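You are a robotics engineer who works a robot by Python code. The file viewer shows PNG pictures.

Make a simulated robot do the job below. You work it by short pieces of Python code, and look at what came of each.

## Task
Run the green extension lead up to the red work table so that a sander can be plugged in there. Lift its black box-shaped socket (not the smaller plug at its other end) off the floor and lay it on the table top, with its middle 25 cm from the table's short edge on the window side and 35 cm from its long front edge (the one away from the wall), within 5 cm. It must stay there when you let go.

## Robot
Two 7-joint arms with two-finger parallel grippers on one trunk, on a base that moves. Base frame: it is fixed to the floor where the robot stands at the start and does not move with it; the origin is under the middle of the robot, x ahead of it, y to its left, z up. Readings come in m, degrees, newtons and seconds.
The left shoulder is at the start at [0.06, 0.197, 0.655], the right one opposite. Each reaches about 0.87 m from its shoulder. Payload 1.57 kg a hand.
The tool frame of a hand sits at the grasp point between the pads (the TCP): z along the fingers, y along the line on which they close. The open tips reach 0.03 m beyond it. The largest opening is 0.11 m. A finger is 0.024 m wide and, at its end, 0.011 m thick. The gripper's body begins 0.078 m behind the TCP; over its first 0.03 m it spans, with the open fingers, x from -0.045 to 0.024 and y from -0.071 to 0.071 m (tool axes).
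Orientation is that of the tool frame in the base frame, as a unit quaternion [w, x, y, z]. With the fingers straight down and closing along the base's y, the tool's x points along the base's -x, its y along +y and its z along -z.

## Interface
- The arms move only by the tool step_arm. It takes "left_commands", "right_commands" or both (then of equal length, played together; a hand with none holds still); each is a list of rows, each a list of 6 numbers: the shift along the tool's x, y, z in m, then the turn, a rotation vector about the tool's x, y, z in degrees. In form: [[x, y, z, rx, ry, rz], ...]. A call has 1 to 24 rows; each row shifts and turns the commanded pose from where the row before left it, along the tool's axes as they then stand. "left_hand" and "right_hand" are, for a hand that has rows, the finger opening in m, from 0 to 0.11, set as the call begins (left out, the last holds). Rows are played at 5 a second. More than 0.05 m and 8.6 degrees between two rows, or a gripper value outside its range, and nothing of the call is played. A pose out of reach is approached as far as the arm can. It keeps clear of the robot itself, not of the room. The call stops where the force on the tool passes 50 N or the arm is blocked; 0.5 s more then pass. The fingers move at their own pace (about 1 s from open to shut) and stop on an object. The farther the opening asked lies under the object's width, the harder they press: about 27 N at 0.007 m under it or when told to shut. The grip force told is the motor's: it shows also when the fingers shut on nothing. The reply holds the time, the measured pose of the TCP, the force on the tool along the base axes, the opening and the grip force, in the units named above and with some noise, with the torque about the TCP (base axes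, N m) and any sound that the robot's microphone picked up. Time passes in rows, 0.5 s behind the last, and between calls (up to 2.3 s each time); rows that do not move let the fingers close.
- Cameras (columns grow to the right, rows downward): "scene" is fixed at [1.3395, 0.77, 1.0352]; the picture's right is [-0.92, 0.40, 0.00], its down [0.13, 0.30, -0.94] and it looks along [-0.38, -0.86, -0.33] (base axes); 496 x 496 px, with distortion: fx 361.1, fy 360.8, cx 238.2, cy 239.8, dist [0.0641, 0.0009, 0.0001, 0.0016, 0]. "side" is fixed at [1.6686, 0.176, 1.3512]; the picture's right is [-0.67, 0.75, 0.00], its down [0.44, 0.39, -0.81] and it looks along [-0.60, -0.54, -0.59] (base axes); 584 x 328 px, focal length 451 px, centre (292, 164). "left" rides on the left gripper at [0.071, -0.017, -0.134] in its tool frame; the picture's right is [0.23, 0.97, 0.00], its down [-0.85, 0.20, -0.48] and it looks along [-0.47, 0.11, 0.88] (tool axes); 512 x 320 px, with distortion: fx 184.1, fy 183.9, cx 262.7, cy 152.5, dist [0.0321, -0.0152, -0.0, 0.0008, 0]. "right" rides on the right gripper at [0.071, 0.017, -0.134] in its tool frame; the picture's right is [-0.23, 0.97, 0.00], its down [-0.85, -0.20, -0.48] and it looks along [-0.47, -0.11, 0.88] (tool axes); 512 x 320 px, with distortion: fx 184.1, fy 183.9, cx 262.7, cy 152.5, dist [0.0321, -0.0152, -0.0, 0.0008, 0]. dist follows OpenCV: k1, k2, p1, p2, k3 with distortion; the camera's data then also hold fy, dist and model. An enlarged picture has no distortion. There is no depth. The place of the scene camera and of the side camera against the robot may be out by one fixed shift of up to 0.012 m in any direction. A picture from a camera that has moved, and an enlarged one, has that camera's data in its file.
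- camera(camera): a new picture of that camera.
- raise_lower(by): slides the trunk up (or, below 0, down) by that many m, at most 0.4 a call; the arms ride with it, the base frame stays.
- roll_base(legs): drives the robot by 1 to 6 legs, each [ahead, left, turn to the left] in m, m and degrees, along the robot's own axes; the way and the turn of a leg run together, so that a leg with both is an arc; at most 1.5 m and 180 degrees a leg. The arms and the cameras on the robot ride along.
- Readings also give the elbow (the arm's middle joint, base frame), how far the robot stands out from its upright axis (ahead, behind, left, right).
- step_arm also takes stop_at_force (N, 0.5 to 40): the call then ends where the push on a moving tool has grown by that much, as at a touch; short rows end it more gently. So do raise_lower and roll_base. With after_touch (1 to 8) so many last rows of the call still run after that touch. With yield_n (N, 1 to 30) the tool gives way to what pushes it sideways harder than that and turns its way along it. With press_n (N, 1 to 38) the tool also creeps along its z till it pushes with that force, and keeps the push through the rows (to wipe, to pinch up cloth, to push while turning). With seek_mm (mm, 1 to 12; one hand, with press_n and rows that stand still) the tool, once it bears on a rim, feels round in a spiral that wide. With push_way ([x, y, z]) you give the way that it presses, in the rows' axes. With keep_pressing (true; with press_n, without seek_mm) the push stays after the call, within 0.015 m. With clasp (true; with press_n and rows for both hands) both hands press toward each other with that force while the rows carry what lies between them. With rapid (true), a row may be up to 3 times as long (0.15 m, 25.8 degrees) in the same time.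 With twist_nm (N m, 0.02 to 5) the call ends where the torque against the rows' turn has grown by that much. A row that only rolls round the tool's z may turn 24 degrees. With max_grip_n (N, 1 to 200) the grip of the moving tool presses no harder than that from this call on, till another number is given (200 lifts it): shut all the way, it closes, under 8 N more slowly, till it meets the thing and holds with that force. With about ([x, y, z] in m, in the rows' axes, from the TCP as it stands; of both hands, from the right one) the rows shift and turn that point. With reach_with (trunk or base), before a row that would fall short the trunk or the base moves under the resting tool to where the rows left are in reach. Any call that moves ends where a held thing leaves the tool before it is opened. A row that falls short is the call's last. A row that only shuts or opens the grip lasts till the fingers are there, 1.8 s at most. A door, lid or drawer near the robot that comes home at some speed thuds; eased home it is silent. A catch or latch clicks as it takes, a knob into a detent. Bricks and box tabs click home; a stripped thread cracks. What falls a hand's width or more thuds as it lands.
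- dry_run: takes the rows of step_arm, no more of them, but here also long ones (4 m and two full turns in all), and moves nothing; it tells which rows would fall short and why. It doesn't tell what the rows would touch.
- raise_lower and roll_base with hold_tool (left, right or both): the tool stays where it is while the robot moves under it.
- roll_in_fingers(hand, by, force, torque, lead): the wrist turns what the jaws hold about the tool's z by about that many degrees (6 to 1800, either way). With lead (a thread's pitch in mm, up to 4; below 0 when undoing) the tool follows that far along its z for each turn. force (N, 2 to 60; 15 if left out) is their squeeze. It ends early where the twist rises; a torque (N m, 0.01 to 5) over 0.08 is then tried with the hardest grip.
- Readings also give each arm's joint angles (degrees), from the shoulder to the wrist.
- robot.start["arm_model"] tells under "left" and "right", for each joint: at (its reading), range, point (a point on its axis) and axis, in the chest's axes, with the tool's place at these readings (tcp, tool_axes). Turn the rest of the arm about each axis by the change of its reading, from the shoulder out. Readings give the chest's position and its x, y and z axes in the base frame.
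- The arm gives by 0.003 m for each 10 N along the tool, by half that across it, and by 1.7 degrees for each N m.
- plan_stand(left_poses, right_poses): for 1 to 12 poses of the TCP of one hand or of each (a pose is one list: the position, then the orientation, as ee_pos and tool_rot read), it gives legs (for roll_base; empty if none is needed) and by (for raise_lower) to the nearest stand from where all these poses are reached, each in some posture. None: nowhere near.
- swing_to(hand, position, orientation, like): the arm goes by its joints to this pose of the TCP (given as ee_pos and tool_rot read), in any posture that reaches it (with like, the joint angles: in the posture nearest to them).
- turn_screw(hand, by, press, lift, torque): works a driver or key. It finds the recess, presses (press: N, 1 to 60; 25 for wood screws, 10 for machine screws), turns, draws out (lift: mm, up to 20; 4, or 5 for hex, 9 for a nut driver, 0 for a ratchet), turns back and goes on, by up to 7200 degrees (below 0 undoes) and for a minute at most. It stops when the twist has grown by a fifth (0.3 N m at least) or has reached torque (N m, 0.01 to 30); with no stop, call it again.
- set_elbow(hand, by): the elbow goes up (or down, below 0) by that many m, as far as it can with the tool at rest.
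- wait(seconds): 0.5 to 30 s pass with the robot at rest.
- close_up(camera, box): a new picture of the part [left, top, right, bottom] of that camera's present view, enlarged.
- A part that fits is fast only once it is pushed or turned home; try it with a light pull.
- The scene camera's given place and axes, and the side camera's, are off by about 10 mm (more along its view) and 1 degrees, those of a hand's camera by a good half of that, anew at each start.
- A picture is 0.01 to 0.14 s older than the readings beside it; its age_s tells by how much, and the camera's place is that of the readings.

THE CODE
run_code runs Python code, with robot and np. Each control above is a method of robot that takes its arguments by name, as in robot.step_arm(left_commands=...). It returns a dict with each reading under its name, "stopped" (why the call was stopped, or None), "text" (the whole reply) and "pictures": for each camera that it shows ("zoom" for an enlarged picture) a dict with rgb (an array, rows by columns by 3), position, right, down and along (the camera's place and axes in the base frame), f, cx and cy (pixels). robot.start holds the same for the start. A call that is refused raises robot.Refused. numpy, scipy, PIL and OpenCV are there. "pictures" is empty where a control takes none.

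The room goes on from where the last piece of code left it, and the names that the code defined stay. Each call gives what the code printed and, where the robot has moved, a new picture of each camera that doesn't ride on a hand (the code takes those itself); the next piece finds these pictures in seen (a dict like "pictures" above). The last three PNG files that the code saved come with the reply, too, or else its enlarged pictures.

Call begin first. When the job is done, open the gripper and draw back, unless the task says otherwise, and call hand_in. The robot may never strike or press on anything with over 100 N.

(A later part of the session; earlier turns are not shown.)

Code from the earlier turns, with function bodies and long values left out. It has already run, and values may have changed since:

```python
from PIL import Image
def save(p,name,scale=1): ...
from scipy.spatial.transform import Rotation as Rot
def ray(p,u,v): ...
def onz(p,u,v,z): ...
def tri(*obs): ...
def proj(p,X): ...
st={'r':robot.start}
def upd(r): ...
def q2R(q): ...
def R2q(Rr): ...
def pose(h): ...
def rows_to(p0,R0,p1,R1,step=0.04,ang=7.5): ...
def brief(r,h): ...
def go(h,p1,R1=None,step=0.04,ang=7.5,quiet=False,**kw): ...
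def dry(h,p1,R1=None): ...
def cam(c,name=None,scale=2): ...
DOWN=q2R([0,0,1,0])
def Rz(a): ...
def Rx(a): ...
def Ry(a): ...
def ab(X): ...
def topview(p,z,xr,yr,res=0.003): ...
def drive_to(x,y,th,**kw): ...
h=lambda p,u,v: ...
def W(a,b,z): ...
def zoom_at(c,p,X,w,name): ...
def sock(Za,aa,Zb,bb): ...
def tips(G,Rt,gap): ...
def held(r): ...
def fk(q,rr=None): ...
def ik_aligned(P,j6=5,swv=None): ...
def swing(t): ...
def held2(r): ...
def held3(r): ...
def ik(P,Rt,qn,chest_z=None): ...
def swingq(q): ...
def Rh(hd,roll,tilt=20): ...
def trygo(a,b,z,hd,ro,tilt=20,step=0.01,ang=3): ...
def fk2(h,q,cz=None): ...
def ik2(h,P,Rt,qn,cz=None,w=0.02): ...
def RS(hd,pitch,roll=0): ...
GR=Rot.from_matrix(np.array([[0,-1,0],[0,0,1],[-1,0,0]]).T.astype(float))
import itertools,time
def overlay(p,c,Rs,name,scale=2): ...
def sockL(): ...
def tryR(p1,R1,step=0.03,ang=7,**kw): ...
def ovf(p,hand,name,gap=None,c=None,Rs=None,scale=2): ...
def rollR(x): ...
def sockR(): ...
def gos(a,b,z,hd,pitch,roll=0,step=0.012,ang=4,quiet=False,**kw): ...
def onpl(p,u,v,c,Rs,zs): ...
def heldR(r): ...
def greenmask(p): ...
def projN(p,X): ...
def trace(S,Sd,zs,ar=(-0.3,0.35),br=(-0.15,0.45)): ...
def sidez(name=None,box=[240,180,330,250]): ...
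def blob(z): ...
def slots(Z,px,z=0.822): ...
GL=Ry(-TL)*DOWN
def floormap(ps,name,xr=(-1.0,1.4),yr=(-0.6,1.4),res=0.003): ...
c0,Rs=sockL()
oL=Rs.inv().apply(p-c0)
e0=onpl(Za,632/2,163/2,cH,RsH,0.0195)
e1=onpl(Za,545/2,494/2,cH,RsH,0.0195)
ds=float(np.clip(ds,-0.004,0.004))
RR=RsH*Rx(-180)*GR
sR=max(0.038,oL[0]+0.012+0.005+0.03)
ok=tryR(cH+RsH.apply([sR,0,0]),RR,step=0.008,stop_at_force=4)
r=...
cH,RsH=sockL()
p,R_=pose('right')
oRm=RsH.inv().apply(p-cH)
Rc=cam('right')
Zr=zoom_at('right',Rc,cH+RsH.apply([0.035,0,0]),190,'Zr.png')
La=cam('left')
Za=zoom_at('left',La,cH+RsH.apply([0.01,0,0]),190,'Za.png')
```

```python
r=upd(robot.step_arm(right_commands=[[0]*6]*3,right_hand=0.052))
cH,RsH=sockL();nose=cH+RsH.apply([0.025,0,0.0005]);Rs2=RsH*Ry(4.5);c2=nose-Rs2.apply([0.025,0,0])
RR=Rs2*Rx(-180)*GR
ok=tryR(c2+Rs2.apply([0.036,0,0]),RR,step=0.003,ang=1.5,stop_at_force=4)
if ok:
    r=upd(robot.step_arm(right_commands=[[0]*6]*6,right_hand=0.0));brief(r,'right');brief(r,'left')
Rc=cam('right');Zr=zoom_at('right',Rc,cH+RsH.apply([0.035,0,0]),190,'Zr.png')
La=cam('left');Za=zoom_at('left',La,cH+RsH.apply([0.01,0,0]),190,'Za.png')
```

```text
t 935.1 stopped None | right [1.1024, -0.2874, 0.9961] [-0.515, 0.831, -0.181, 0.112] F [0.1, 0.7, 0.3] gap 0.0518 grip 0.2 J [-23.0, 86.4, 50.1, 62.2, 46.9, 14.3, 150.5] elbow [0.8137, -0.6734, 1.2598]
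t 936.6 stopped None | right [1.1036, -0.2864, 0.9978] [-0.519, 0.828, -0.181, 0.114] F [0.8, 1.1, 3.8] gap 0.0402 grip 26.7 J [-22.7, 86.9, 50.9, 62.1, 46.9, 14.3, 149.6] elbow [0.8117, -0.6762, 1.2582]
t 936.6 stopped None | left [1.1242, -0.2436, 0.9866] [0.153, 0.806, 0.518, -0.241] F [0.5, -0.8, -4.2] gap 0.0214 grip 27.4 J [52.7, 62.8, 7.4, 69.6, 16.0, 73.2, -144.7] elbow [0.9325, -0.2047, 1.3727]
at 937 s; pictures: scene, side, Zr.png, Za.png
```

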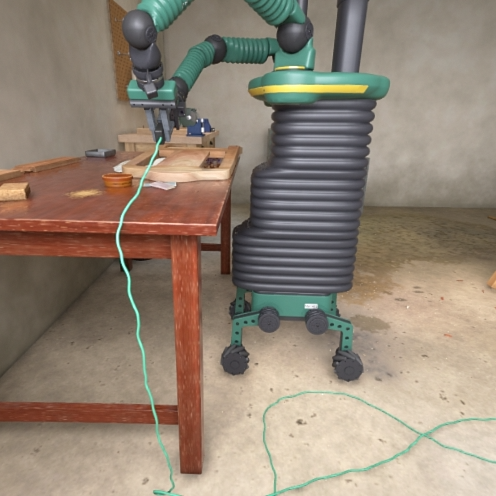

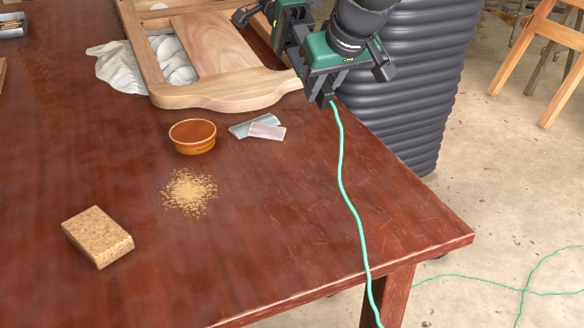

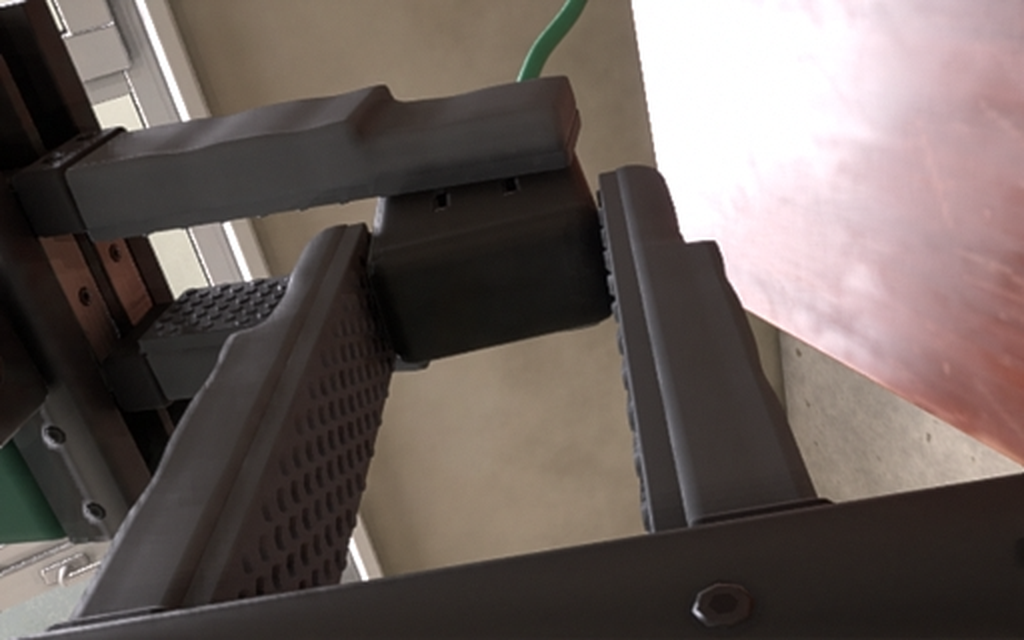

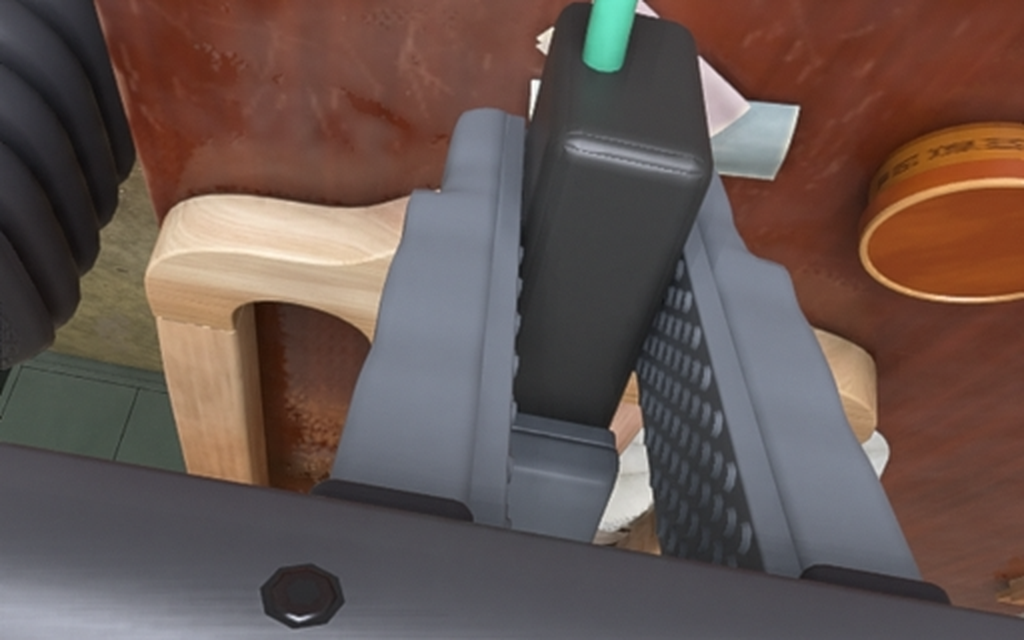

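```python
r=upd(robot.step_arm(right_commands=[[0]*6]*3,right_hand=0.052))
cH,RsH=sockL();nose=cH+RsH.apply([0.025,0,0.002]);Rs2=RsH*Ry(7);c2=nose-Rs2.apply([0.025,0,0])
RR=Rs2*Rx(-180)*GR
ok=tryR(c2+Rs2.apply([0.035,0,0]),RR,step=0.003,ang=1.5,stop_at_force=4)
r=upd(robot.step_arm(right_commands=[[0]*6]*6,right_hand=0.0));brief(r,'right');brief(r,'left')
pL0,RL0=pose('left')
if heldR(r):
    r=upd(robot.step_arm(left_commands=[[0]*6]*3,left_hand=0.028));brief(r,'right')
    if heldR(r):
        r=upd(robot.step_arm(left_commands=[[0]*6]*3,left_hand=0.07))
        r=go('left',pL0+RL0.apply([0,0,-0.07]),RL0,step=0.01);brief(r,'right')
Zr=robot.close_up(camera='right',box=[196,90,324,170])['pictures']['zoom'];save(Zr,'Zr.png',2)
La=cam('left','La.png')
```

```text
t 938.8 stopped None | right [1.1074, -0.2839, 0.999] [-0.54, 0.814, -0.182, 0.116] F [0.2, -1.0, -0.5] gap 0.0525 grip 0.1 J [-21.9, 90.2, 54.5, 60.4, 47.1, 14.7, 145.9] elbow [0.8121, -0.6814, 1.242]
t 940.4 stopped None | right [1.1082, -0.2855, 0.9985] [-0.543, 0.812, -0.179, 0.12] F [-0.9, -2.9, -0.3] gap 0.0393 grip 26.5 J [-21.4, 90.9, 55.5, 60.6, 47.0, 14.4, 144.6] elbow [0.8122, -0.6822, 1.2382]
t 940.4 stopped None | left [1.1244, -0.2414, 0.9896] [0.155, 0.805, 0.518, -0.243] F [1.9, 2.5, 2.5] gap 0.0214 grip 27.3 J [52.9, 63.0, 7.5, 68.9, 16.1, 74.1, -144.7] elbow [0.9356, -0.2025, 1.3737]
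t 942.2 stopped None | right [1.1079, -0.283, 0.9971] [-0.541, 0.813, -0.18, 0.121] F [0.4, -0.3, 0.3] gap 0.0393 grip 26.2 J [-21.6, 90.6, 55.2, 60.5, 47.1, 14.3, 145.0] elbow [0.8112, -0.6821, 1.2394]
t 945.6 stopped None | left [1.1393, -0.2072, 1.0474] [0.152, 0.808, 0.517, -0.238] F [0.4, 0.5, -1.3] gap 0.0702 grip 0.0 J [54.6, 61.0, 7.3, 60.4, 14.8, 84.2, -143.3] elbow [0.9281, -0.1993, 1.3855]
t 945.6 stopped None | right [1.1079, -0.2831, 0.997] [-0.541, 0.813, -0.18, 0.121] F [0.3, 0.3, -0.5] gap 0.0392 grip 27.1 J [-21.6, 90.6, 55.2, 60.5, 47.1, 14.3, 145.0] elbow [0.8112, -0.6821, 1.2394]
at 946 s; pictures: scene, side, Zr.png, La.png
```

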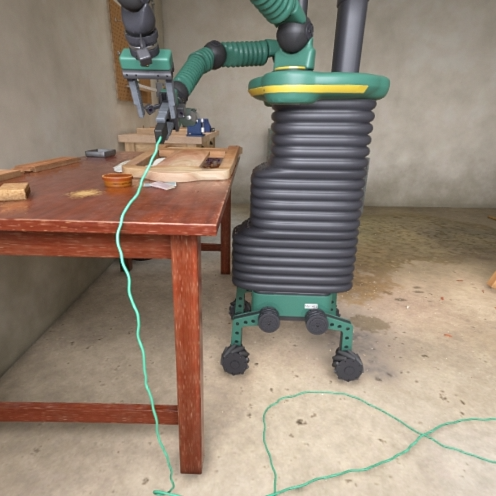

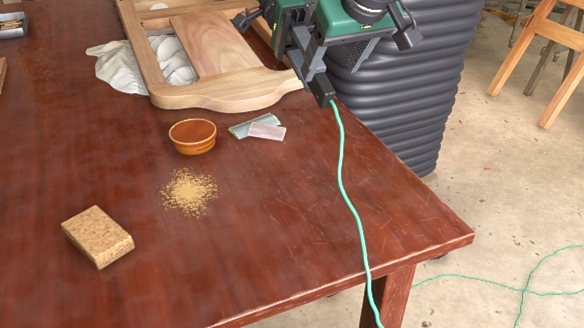

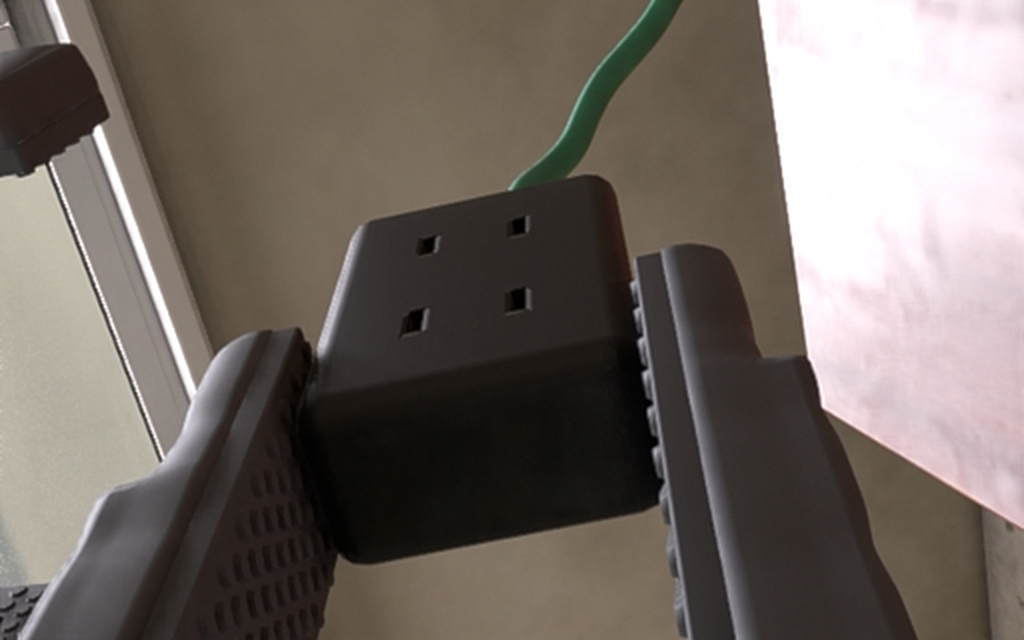

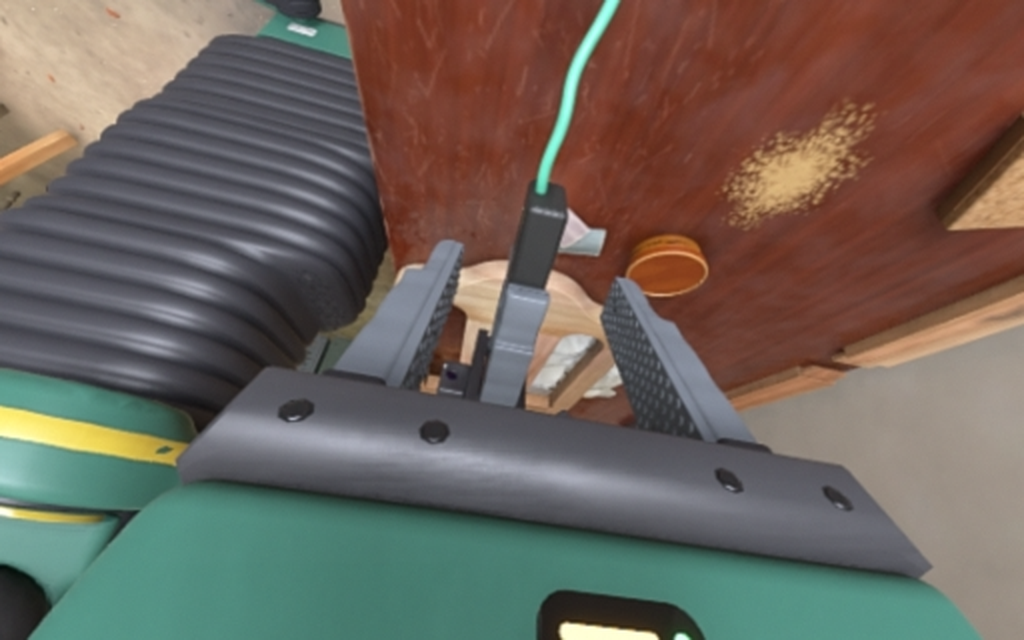

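```python
pLback,RLback=pose('left')
ok=trygo(0.18,0.10,1.17,-90,0,15,step=0.025,ang=6)
ok=ok and trygo(0.05,0.02,1.18,-20,0,10,step=0.025,ang=7)
ok=ok and trygo(-0.08,0.04,1.15,35,0,20,step=0.025,ang=7)
pR1,RR1=pose('right')
ok=ok and tryR(W(0.25,0.155,0.96),RR1,step=0.01) and heldR(st['r'])
print(ok)
def floorview(name):
    L=cam('left');u,v=proj(L,W(-0.1,0.05,0.0));z=zoom_at('left',L,W(-0.12,0.08,0.0),200,name);return z
La=cam('left','La.png');Zf=floorview('Zf.png')
```

```text
t 947.3 stopped None | left [1.0931, -0.1491, 1.1683] [0.093, 0.7, 0.702, -0.091] F [0.2, 0.4, 0.4] gap 0.0702 grip 0.1 J [56.1, 30.5, -0.4, 86.0, 13.9, 71.4, -125.7] elbow [0.8354, -0.2366, 1.5145]
t 949.9 stopped None | left [1.0743, 0.005, 1.1823] [0.085, 0.172, 0.981, -0.016] F [0.3, -0.5, 0.0] gap 0.0702 grip 0.0 J [59.1, 33.8, -17.1, 78.6, 20.5, 66.0, -74.9] elbow [0.8356, -0.216, 1.5047]
t 952.1 stopped None | left [1.1477, 0.1136, 1.1503] [0.165, -0.296, 0.939, 0.054] F [-0.6, -0.1, -0.2] gap 0.0702 grip 0.2 J [56.2, 51.9, -29.4, 58.1, 31.8, 56.4, -24.2] elbow [0.892, -0.1855, 1.4287]
right hand would fall short: row 2 (row 2: the arm would meet the robot's body; short by 0.021 m and 0.0 degrees; the last pose is in reach with the trunk moved by -0.15 m; with reach_with the robot looks for a place from which the rows are in reach)
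False
at 952 s; pictures: scene, side, La.png, Zf.png
```

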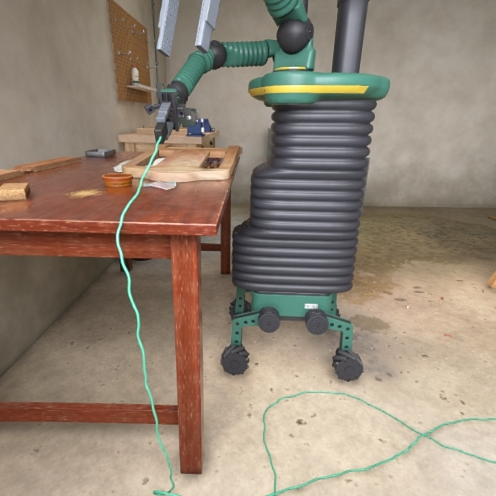

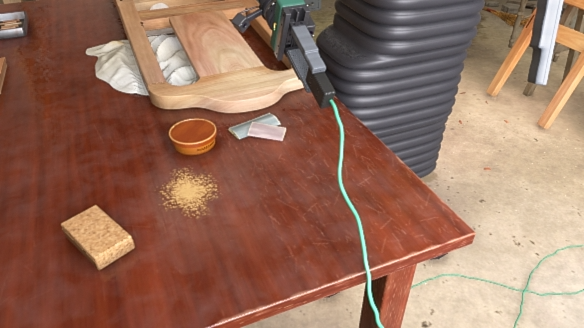

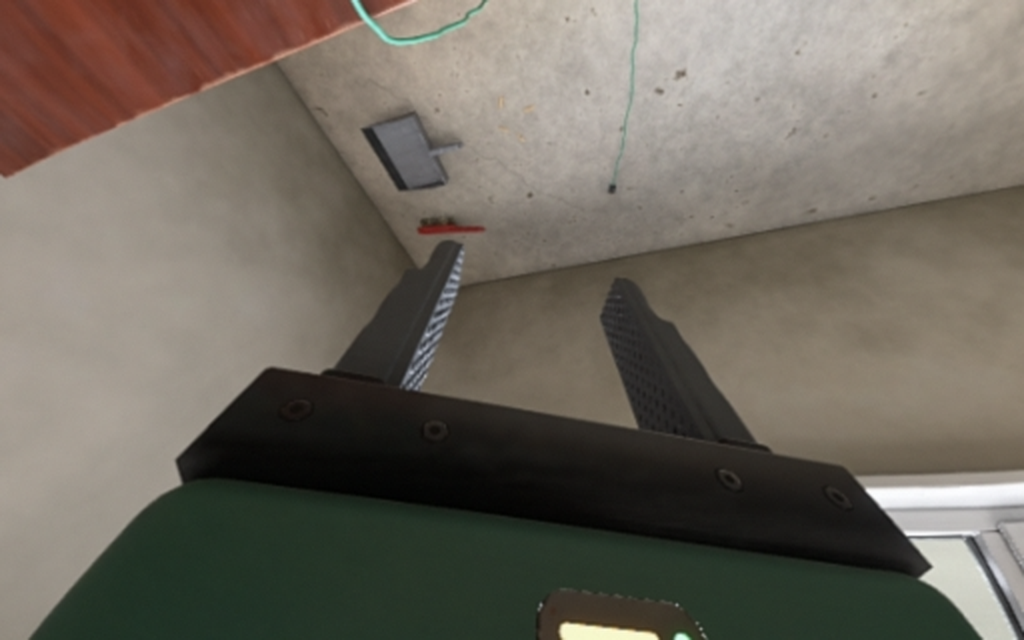

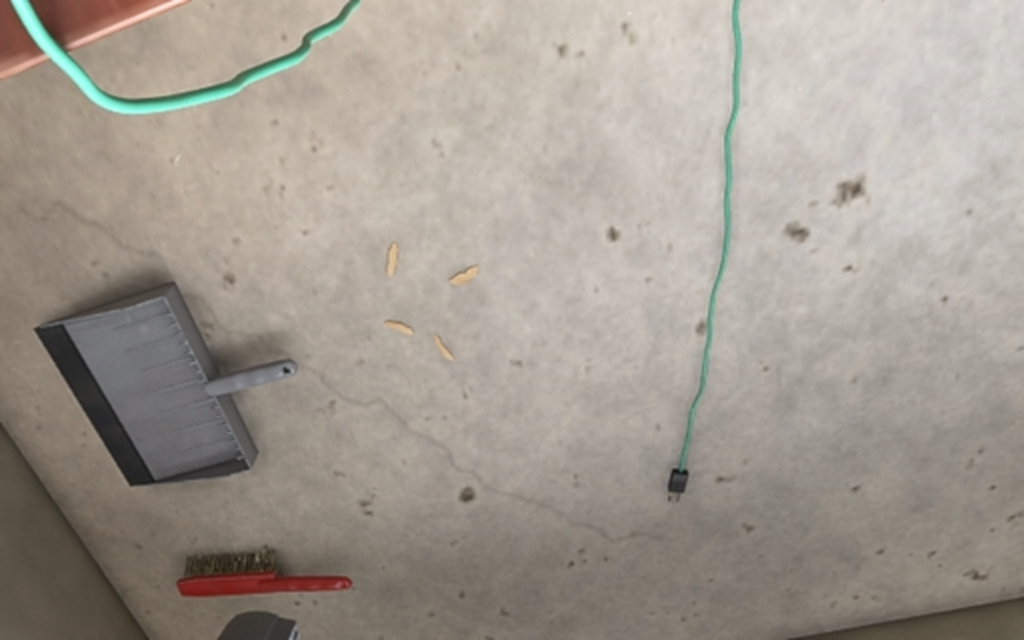

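```python
r=upd(robot.raise_lower(by=-0.10,hold_tool='right'));brief(r,'right');print(r['chest position'],r['left_ee_pos'])
ok=trygo(-0.06,-0.02,1.08,-40,0,-5,step=0.025,ang=7)
ok=ok and trygo(-0.13,0.0,1.08,-110,0,-25,step=0.025,ang=7)
pR1,RR1=pose('right')
ok=ok and tryR(W(0.25,0.155,0.96),RR1,step=0.01) and heldR(st['r'])
print(ok)
La=cam('left','La.png');Zf=floorview('Zf.png')
```

```text
t 954.3 stopped None | right [1.1063, -0.2833, 0.9979] [-0.54, 0.814, -0.177, 0.117] F [0.7, 0.0, -0.4] gap 0.0393 grip 26.8 J [-20.4, 75.1, 51.8, 69.1, 48.4, 14.3, 155.9] elbow [0.8059, -0.6871, 1.2227]
[0.5363, -0.4809, 1.1654] [1.1492, 0.1132, 1.0502]
left hand would fall short: row 9, 10 (row 9: the arm is stretched; short by 0.006 m and 8.0 degrees; the last pose is in reach with the trunk moved by 0.05 m; with reach_with the robot looks for a place from which the rows are in reach)
False
at 954 s; pictures: scene, side, La.png, Zf.png
```

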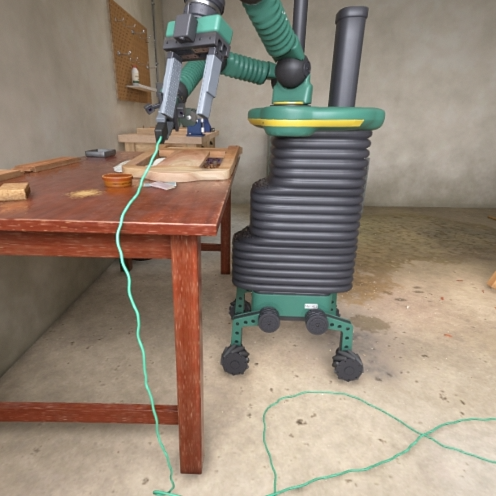

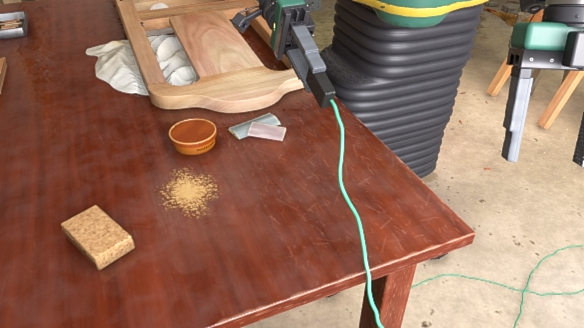

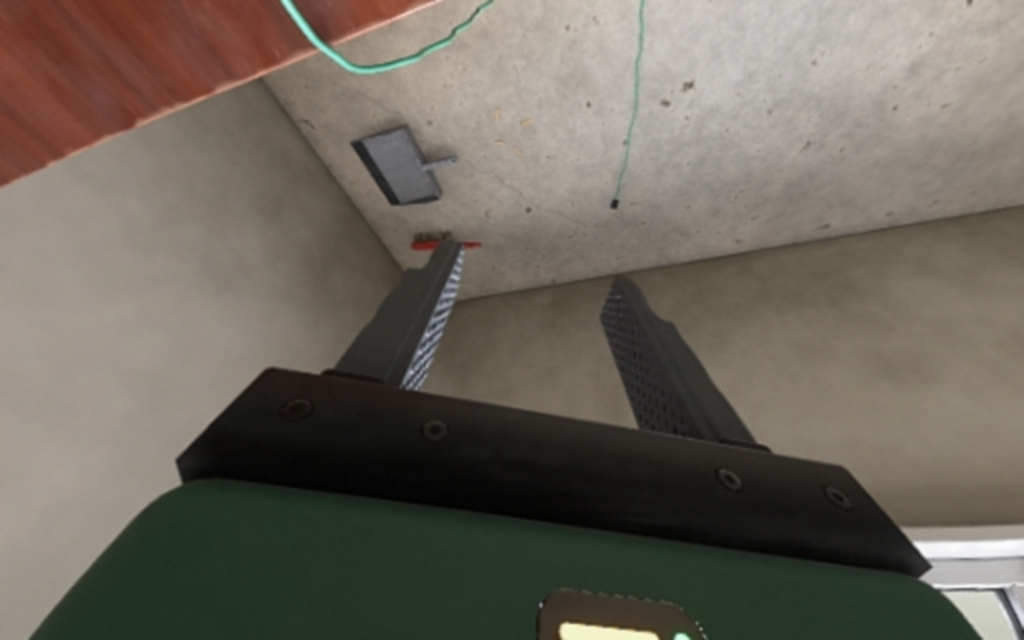

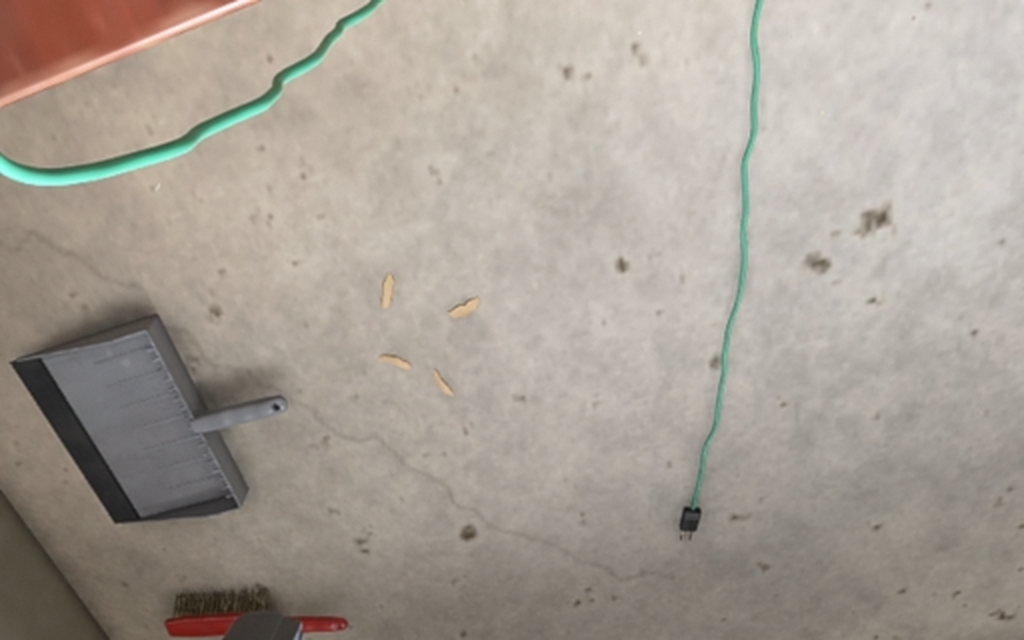

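```python
ok=trygo(-0.03,-0.04,1.02,-40,0,-5,step=0.025,ang=7)
ok=ok and trygo(-0.13,-0.03,1.02,-110,0,-25,step=0.025,ang=7)
pR1,RR1=pose('right')
ok=ok and tryR(W(0.25,0.155,0.96),RR1,step=0.01) and heldR(st['r'])
print(ok)
La=cam('left','La.png');Zf=floorview('Zf.png')
```

```text
t 957.2 stopped None | left [1.0536, 0.1037, 1.0187] [-0.04, 0.345, 0.938, 0.013] F [-0.5, 0.9, -0.3] gap 0.0702 grip 0.1 J [64.2, 54.1, -19.1, 54.7, 11.2, 73.1, -93.2] elbow [0.8781, -0.1555, 1.3213]
t 960.0 stopped None | left [1.1047, 0.1879, 1.0205] [-0.123, 0.799, 0.561, 0.177] F [-0.6, -0.4, -0.3] gap 0.0702 grip 0.1 J [68.5, 54.7, -9.5, 55.4, -2.5, 47.1, -155.0] elbow [0.8684, -0.1463, 1.3156]
right hand would fall short: row 2 (row 2: the arm would meet the robot's body; short by 0.01 m and 0.0 degrees; the last pose is in reach with the trunk moved by -0.1 m; with reach_with the robot looks for a place from which the rows are in reach)
False
at 960 s; pictures: scene, side, La.png, Zf.png
```

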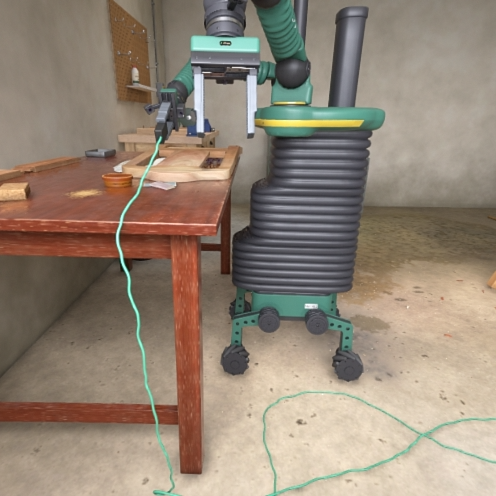

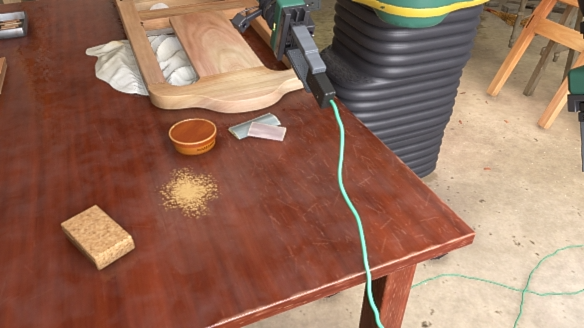

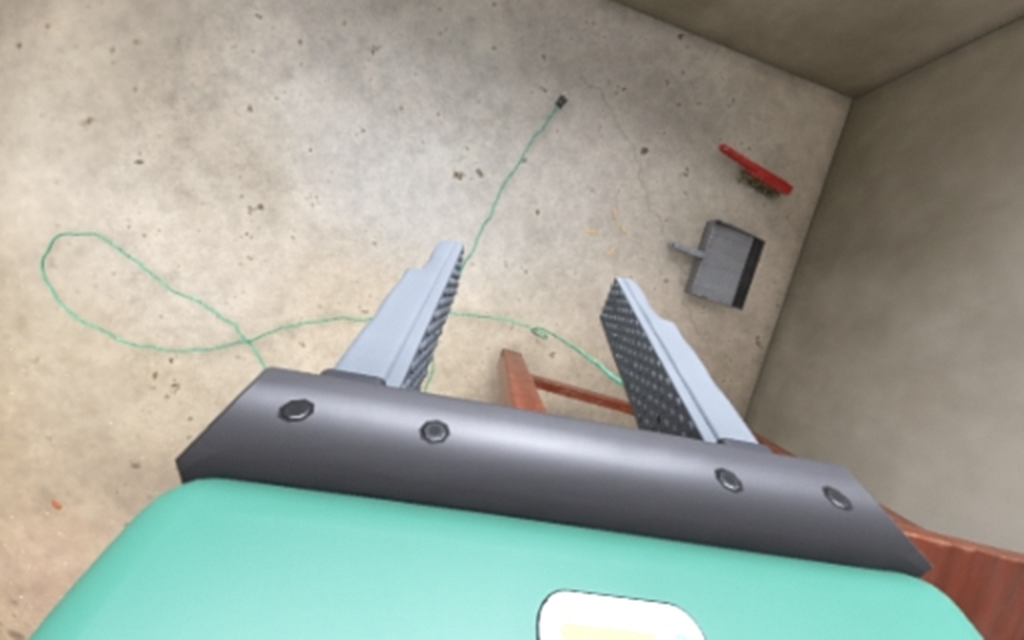

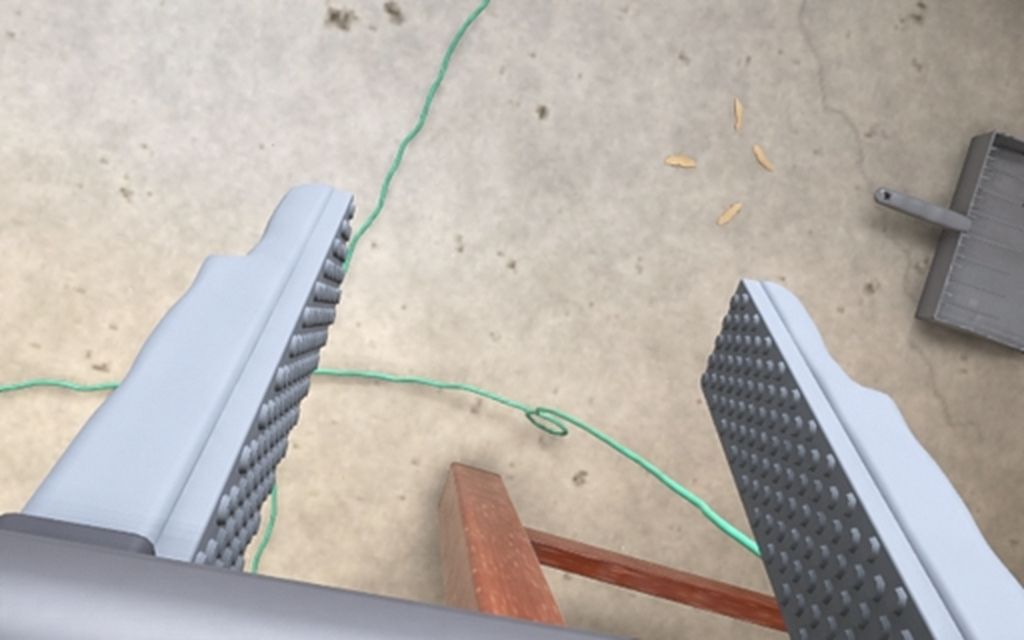

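```python
r=upd(robot.raise_lower(by=-0.04,hold_tool='right'));print(r['chest position'],r['left_ee_pos'],r['stopped'])
pR1,RR1=pose('right')
ok=tryR(W(0.26,0.165,0.96),RR1,step=0.01) and heldR(st['r'])
def fv():
    L=cam('left');u,v=proj(L,W(-0.1,0.03,0.0))
    return np.array(robot.close_up(camera='left',box=[int(u-55),int(v-35),int(u+57),int(v+35)])['pictures']['zoom']['rgb']).astype(np.uint8)
seq=[fv()]
if ok:
    pR0,RR0=pose('right')
    for x in (90,150,210):
        ok=ok and rollR(x);seq.append(fv())
def mont(seq,name,n=2):
    seq=list(seq)+[np.zeros_like(seq[0])]*(-len(seq)%n)
    Image.fromarray(np.vstack([np.hstack(seq[i:i+n]) for i in range(0,len(seq),n)])).save(name)
mont(seq,'m.png');print(ok)
```

```text
[0.5369, -0.4799, 1.1236] [1.106, 0.1863, 0.9818] None
right hand would fall short: row 1 (row 1: the arm would meet the robot's body; short by 0.018 m and 0.0 degrees; the last pose is in reach with the trunk moved by -0.05 m; with reach_with the robot looks for a place from which the rows are in reach)
False
at 961 s; pictures: scene, side, m.png
```

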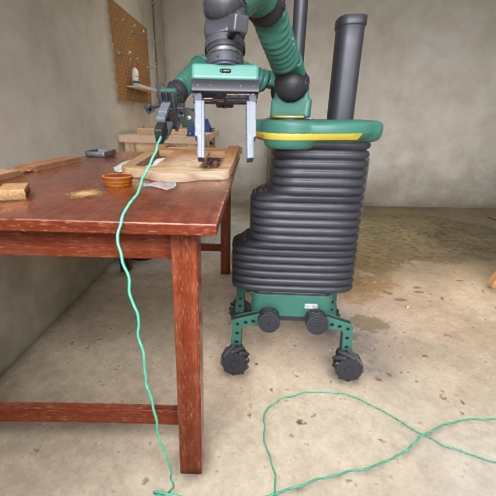

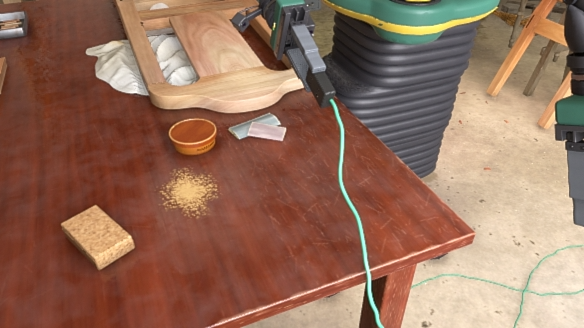

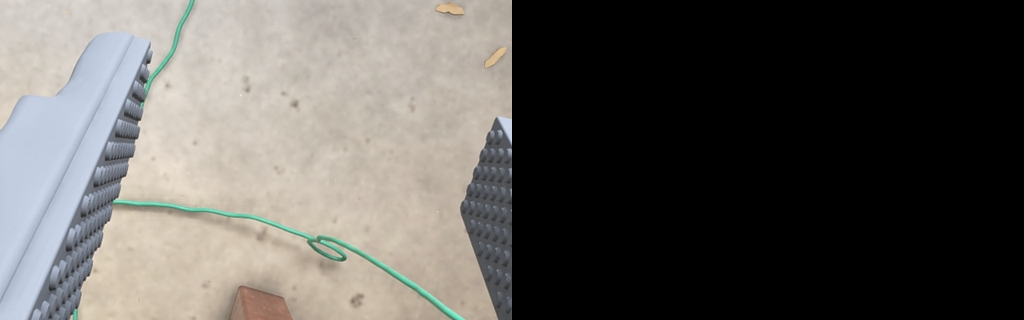

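```python
pR1,RR1=pose('right');best=None
for (a,b,z,dy,dp) in [(0.25,0.17,0.96,8,0),(0.25,0.17,0.96,0,8),(0.27,0.18,0.96,0,8),(0.27,0.19,0.95,8,6),(0.29,0.18,0.94,0,5),(0.28,0.19,0.97,0,0),(0.30,0.19,0.95,0,0)]:
    R1_=Rz(dy)*Rot.from_rotvec(np.radians(dp)*(W(0,-1,0)-W(0,0,0)))*RR1
    rows=rows_to(pR1,RR1,W(a,b,z),R1_,0.03,6);t=robot.dry_run(right_commands=rows)['text']
    good='every row' in t;print((a,b,z,dy,dp),np.round(R1_.apply([0,0,1])[2],2),good,t[:110] if not good else '')
    if good and best is None: best=(W(a,b,z),R1_)
```

```text
(0.25, 0.17, 0.96, 8, 0) -0.39 False right hand would fall short: row 2, 3 (row 2: the arm would meet the robot's body; short by 0.021 m and 3.0 de
(0.25, 0.17, 0.96, 0, 8) -0.51 False right hand would fall short: row 1, 2, 3 (row 1: the arm would meet the robot's body; short by 0.004 m and 1.0
(0.27, 0.18, 0.96, 0, 8) -0.51 False right hand would fall short: row 1, 2 (row 1: the arm would meet the robot's body; short by 0.008 m and 1.0 de
(0.27, 0.19, 0.95, 8, 6) -0.48 False right hand would fall short: row 2, 3 (row 2: the arm would meet the robot's body; short by 0.02 m and 3.0 deg
(0.29, 0.18, 0.94, 0, 5) -0.47 False right hand would fall short: row 3 (row 3: the arm would meet the robot's body; short by 0.018 m and 1.0 degre
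(0.28, 0.19, 0.97, 0, 0) -0.39 True 
(0.3, 0.19, 0.95, 0, 0) -0.39 True
at 961 s; pictures: scene, side
```

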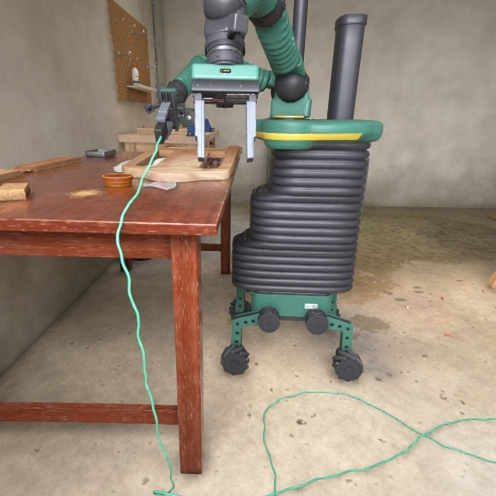

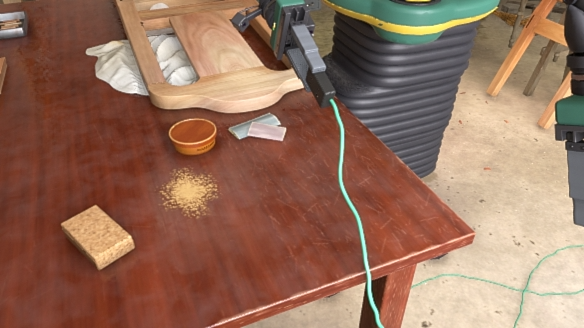

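```python
ok=tryR(best[0],best[1],step=0.01) and heldR(st['r'])
def fv():
    L=cam('left');u,v=proj(L,W(-0.1,0.05,0.0))
    return np.array(robot.close_up(camera='left',box=[int(u-44),int(v-27),int(u+44),int(v+28)])['pictures']['zoom']['rgb']).astype(np.uint8)
seq=[fv()]
if ok:
    pR0,RR0=pose('right')
    for x in (45,90,135,180,225):
        ok=ok and rollR(x);seq.append(fv())
mont(seq,'m.png');print(ok)
```

```text
t 963.1 stopped None | right [1.1341, -0.2759, 0.9675] [-0.54, 0.814, -0.177, 0.117] F [0.5, 0.5, -0.1] gap 0.0392 grip 26.7 J [-26.6, 75.1, 45.7, 57.7, 43.5, 20.8, 166.9] elbow [0.8051, -0.6585, 1.1784]
t 965.2 stopped None | right [1.1357, -0.2745, 0.9698] [-0.456, 0.818, 0.148, 0.317] F [-0.4, 0.0, -1.1] gap 0.039 grip 26.1 J [-24.1, 78.0, 53.1, 57.8, 29.3, 18.4, 129.8] elbow [0.8098, -0.6686, 1.1694]
t 967.3 stopped None | right [1.1329, -0.2775, 0.9651] [-0.298, 0.703, 0.45, 0.463] F [0.2, 0.3, -0.1] gap 0.0392 grip 26.0 J [-21.9, 80.7, 59.2, 58.3, 13.2, 17.3, 95.5] elbow [0.8112, -0.6779, 1.157]
t 969.3 stopped None | right [1.133, -0.276, 0.9684] [-0.096, 0.475, 0.686, 0.543] F [-0.1, 0.7, -1.5] gap 0.0392 grip 27.3 J [-20.8, 83.3, 65.2, 57.8, -3.7, 17.1, 62.1] elbow [0.8123, -0.6823, 1.1474]
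t 971.6 stopped None | right [1.1352, -0.2755, 0.967] [0.117, 0.179, 0.814, 0.54] F [0.6, 1.0, -0.9] gap 0.0392 grip 27.3 J [-19.8, 86.9, 71.9, 57.0, -20.1, 18.3, 27.7] elbow [0.8136, -0.6872, 1.129]
t 973.9 stopped None | right [1.1332, -0.2756, 0.9694] [0.313, -0.146, 0.82, 0.457] F [0.0, 1.0, -0.5] gap 0.0393 grip 26.7 J [-18.7, 90.4, 78.5, 57.2, -35.2, 20.0, -8.1] elbow [0.8118, -0.6888, 1.1168]
True
at 974 s; pictures: scene, side, m.png
```

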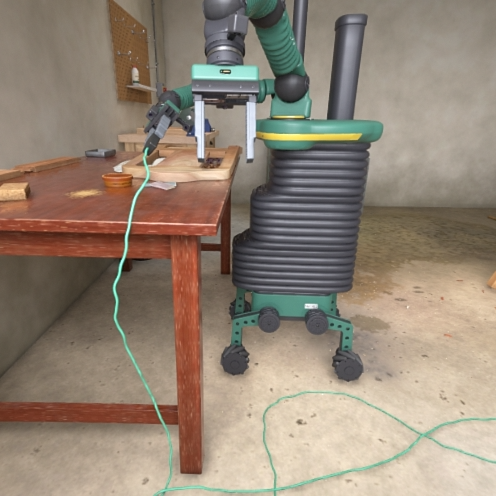

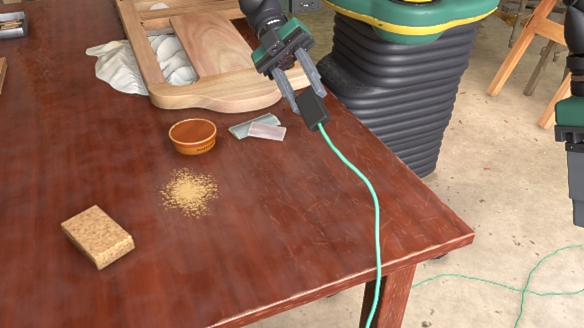

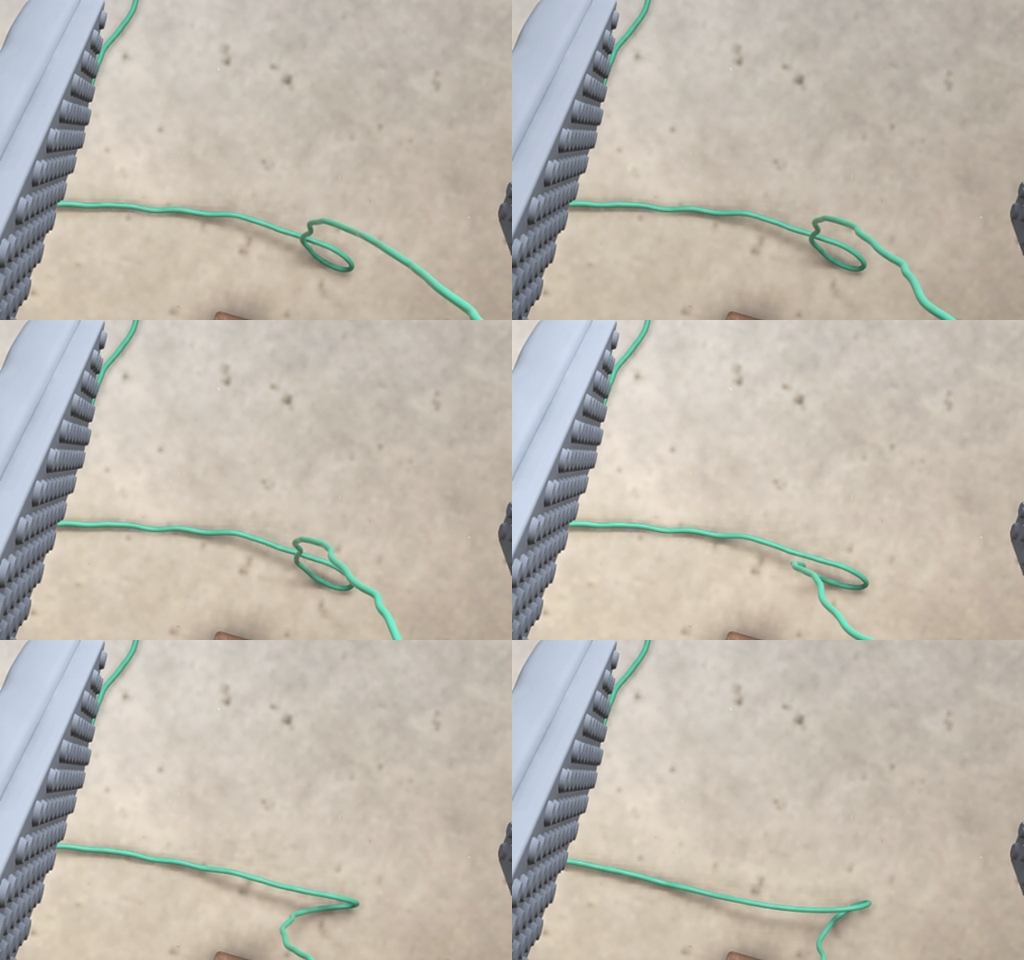

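```python
def fv():
    L=cam('left');u,v=proj(L,W(-0.06,0.05,0.0))
    return np.array(robot.close_up(camera='left',box=[int(u-52),int(v-32),int(u+52),int(v+33)])['pictures']['zoom']['rgb']).astype(np.uint8)
seq=[]
for x in (270,315,360,400):
    ok=ok and rollR(x);seq.append(fv())
mont(seq,'m.png');print(ok)
z=robot.close_up(camera='scene',box=[0,120,376,496])['pictures']['zoom'];save(z,'z1.png',2)
```

```text
t 976.7 stopped None | right [1.1349, -0.2761, 0.9673] [0.467, -0.451, 0.699, 0.301] F [-0.8, 0.5, -1.5] gap 0.0393 grip 27.0 J [-18.0, 95.9, 88.0, 57.4, -54.1, 23.4, -43.8] elbow [0.811, -0.6927, 1.0899]
t 978.8 stopped None | right [1.1323, -0.2758, 0.9679] [-0.54, 0.688, -0.475, -0.099] F [-0.4, 0.2, -1.2] gap 0.0393 grip 27.1 J [-18.2, 98.1, 92.7, 57.3, -62.9, 26.2, -84.1] elbow [0.8104, -0.694, 1.0839]
t 981.1 stopped None | right [1.1336, -0.2768, 0.9671] [-0.541, 0.813, -0.177, 0.12] F [0.2, 0.4, -0.5] gap 0.0393 grip 27.6 J [-18.3, 101.9, 98.7, 57.6, -71.2, 28.1, -127.0] elbow [0.806, -0.6927, 1.0653]
t 983.3 stopped None | right [1.1354, -0.2751, 0.9679] [-0.469, 0.825, 0.112, 0.294] F [0.7, -0.5, -0.3] gap 0.0393 grip 27.4 J [-19.2, 103.3, 102.7, 56.5, -74.5, 31.0, -166.6] elbow [0.8065, -0.6898, 1.0577]
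True
at 983 s; pictures: scene, side, m.png, z1.png
```

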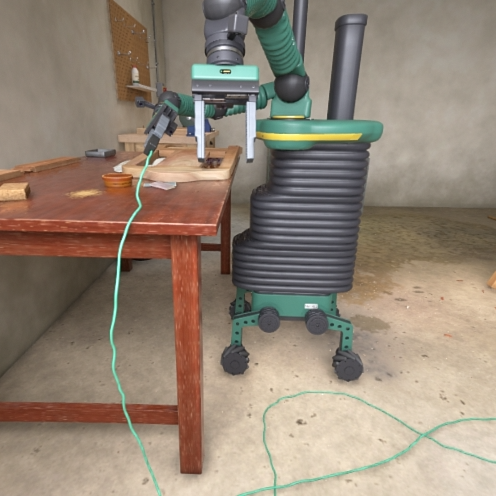

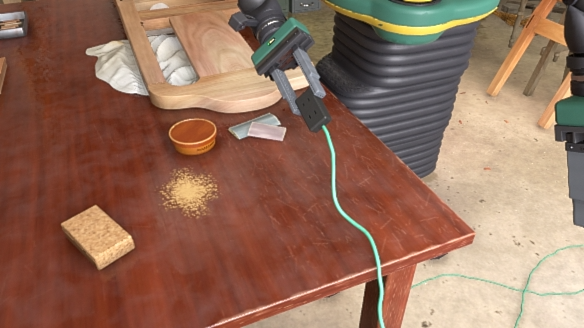

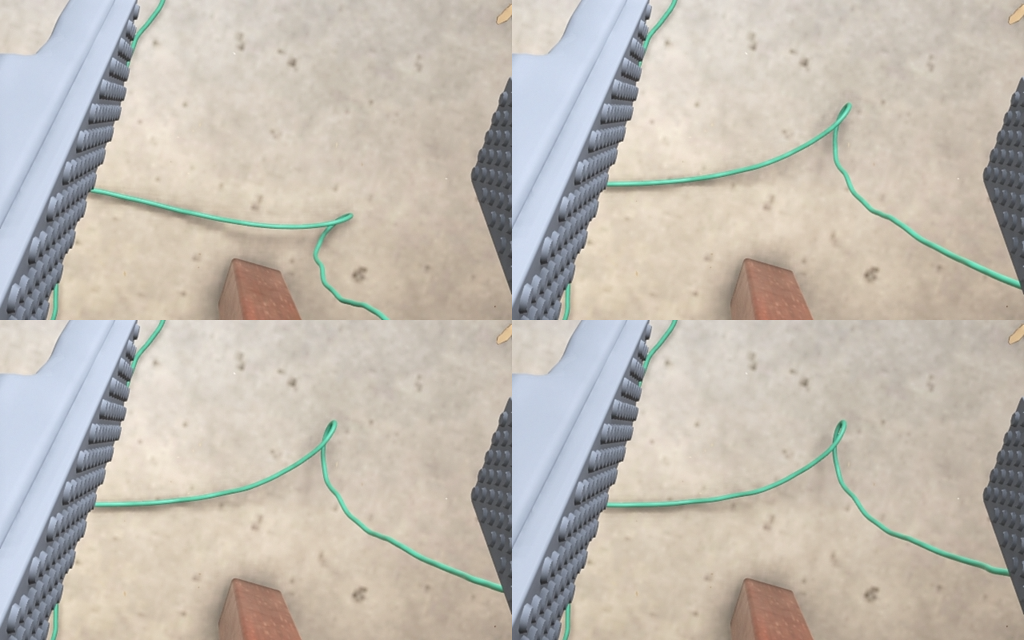

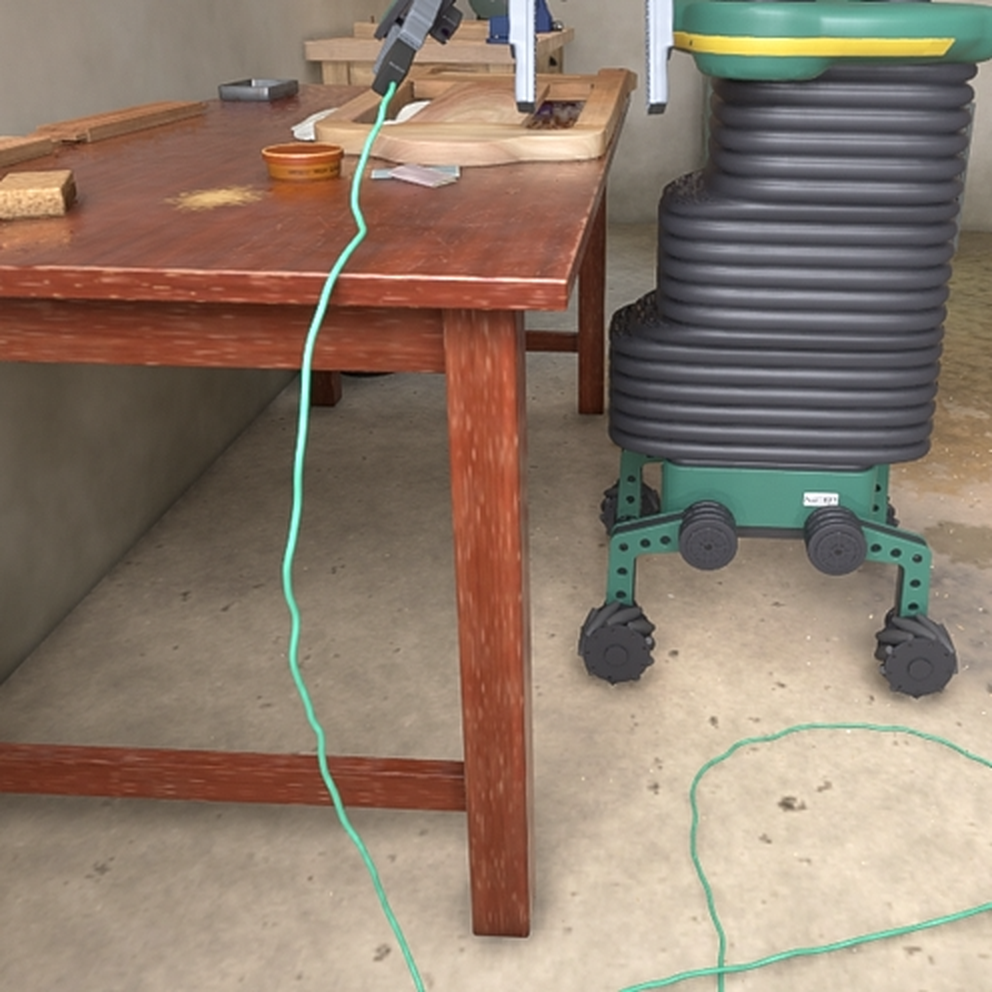

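```python
t0=time.time();r=robot.camera(camera='right');print([k for k in r.keys() if 'moment' in k or k=='t'],time.time()-t0)
def mz(n=20):
    M=[];F=[]
    for i in range(n):
        r=upd(robot.wait(seconds=0.5));M.append(r['right_moment']);F.append(r['right_mean force'])
    R_=pose('right')[1];return R_.inv().apply(np.array(M)),np.array(F)
t0=time.time()
for k in range(3):
    M,F=mz(16);print(np.round(M.mean(0),4),np.round(M.std(0),4),np.round(F.mean(0),2),round(time.time()-t0,1),st['r']['t'])
```

```text
[] 1.267435073852539
[-0.0148 -0.0079  0.0179] [0.0205 0.0156 0.0227] [ 0.05  0.13 -0.55] 10.9 991.4
[-0.0187 -0.0072  0.0187] [0.0223 0.0218 0.0234] [-0.01  0.11 -0.65] 22.0 999.6
[-0.0198 -0.0057  0.0143] [0.0215 0.02   0.0133] [ 0.03  0.15 -0.65] 32.6 1007.7
at 1008 s; pictures: scene, side
```

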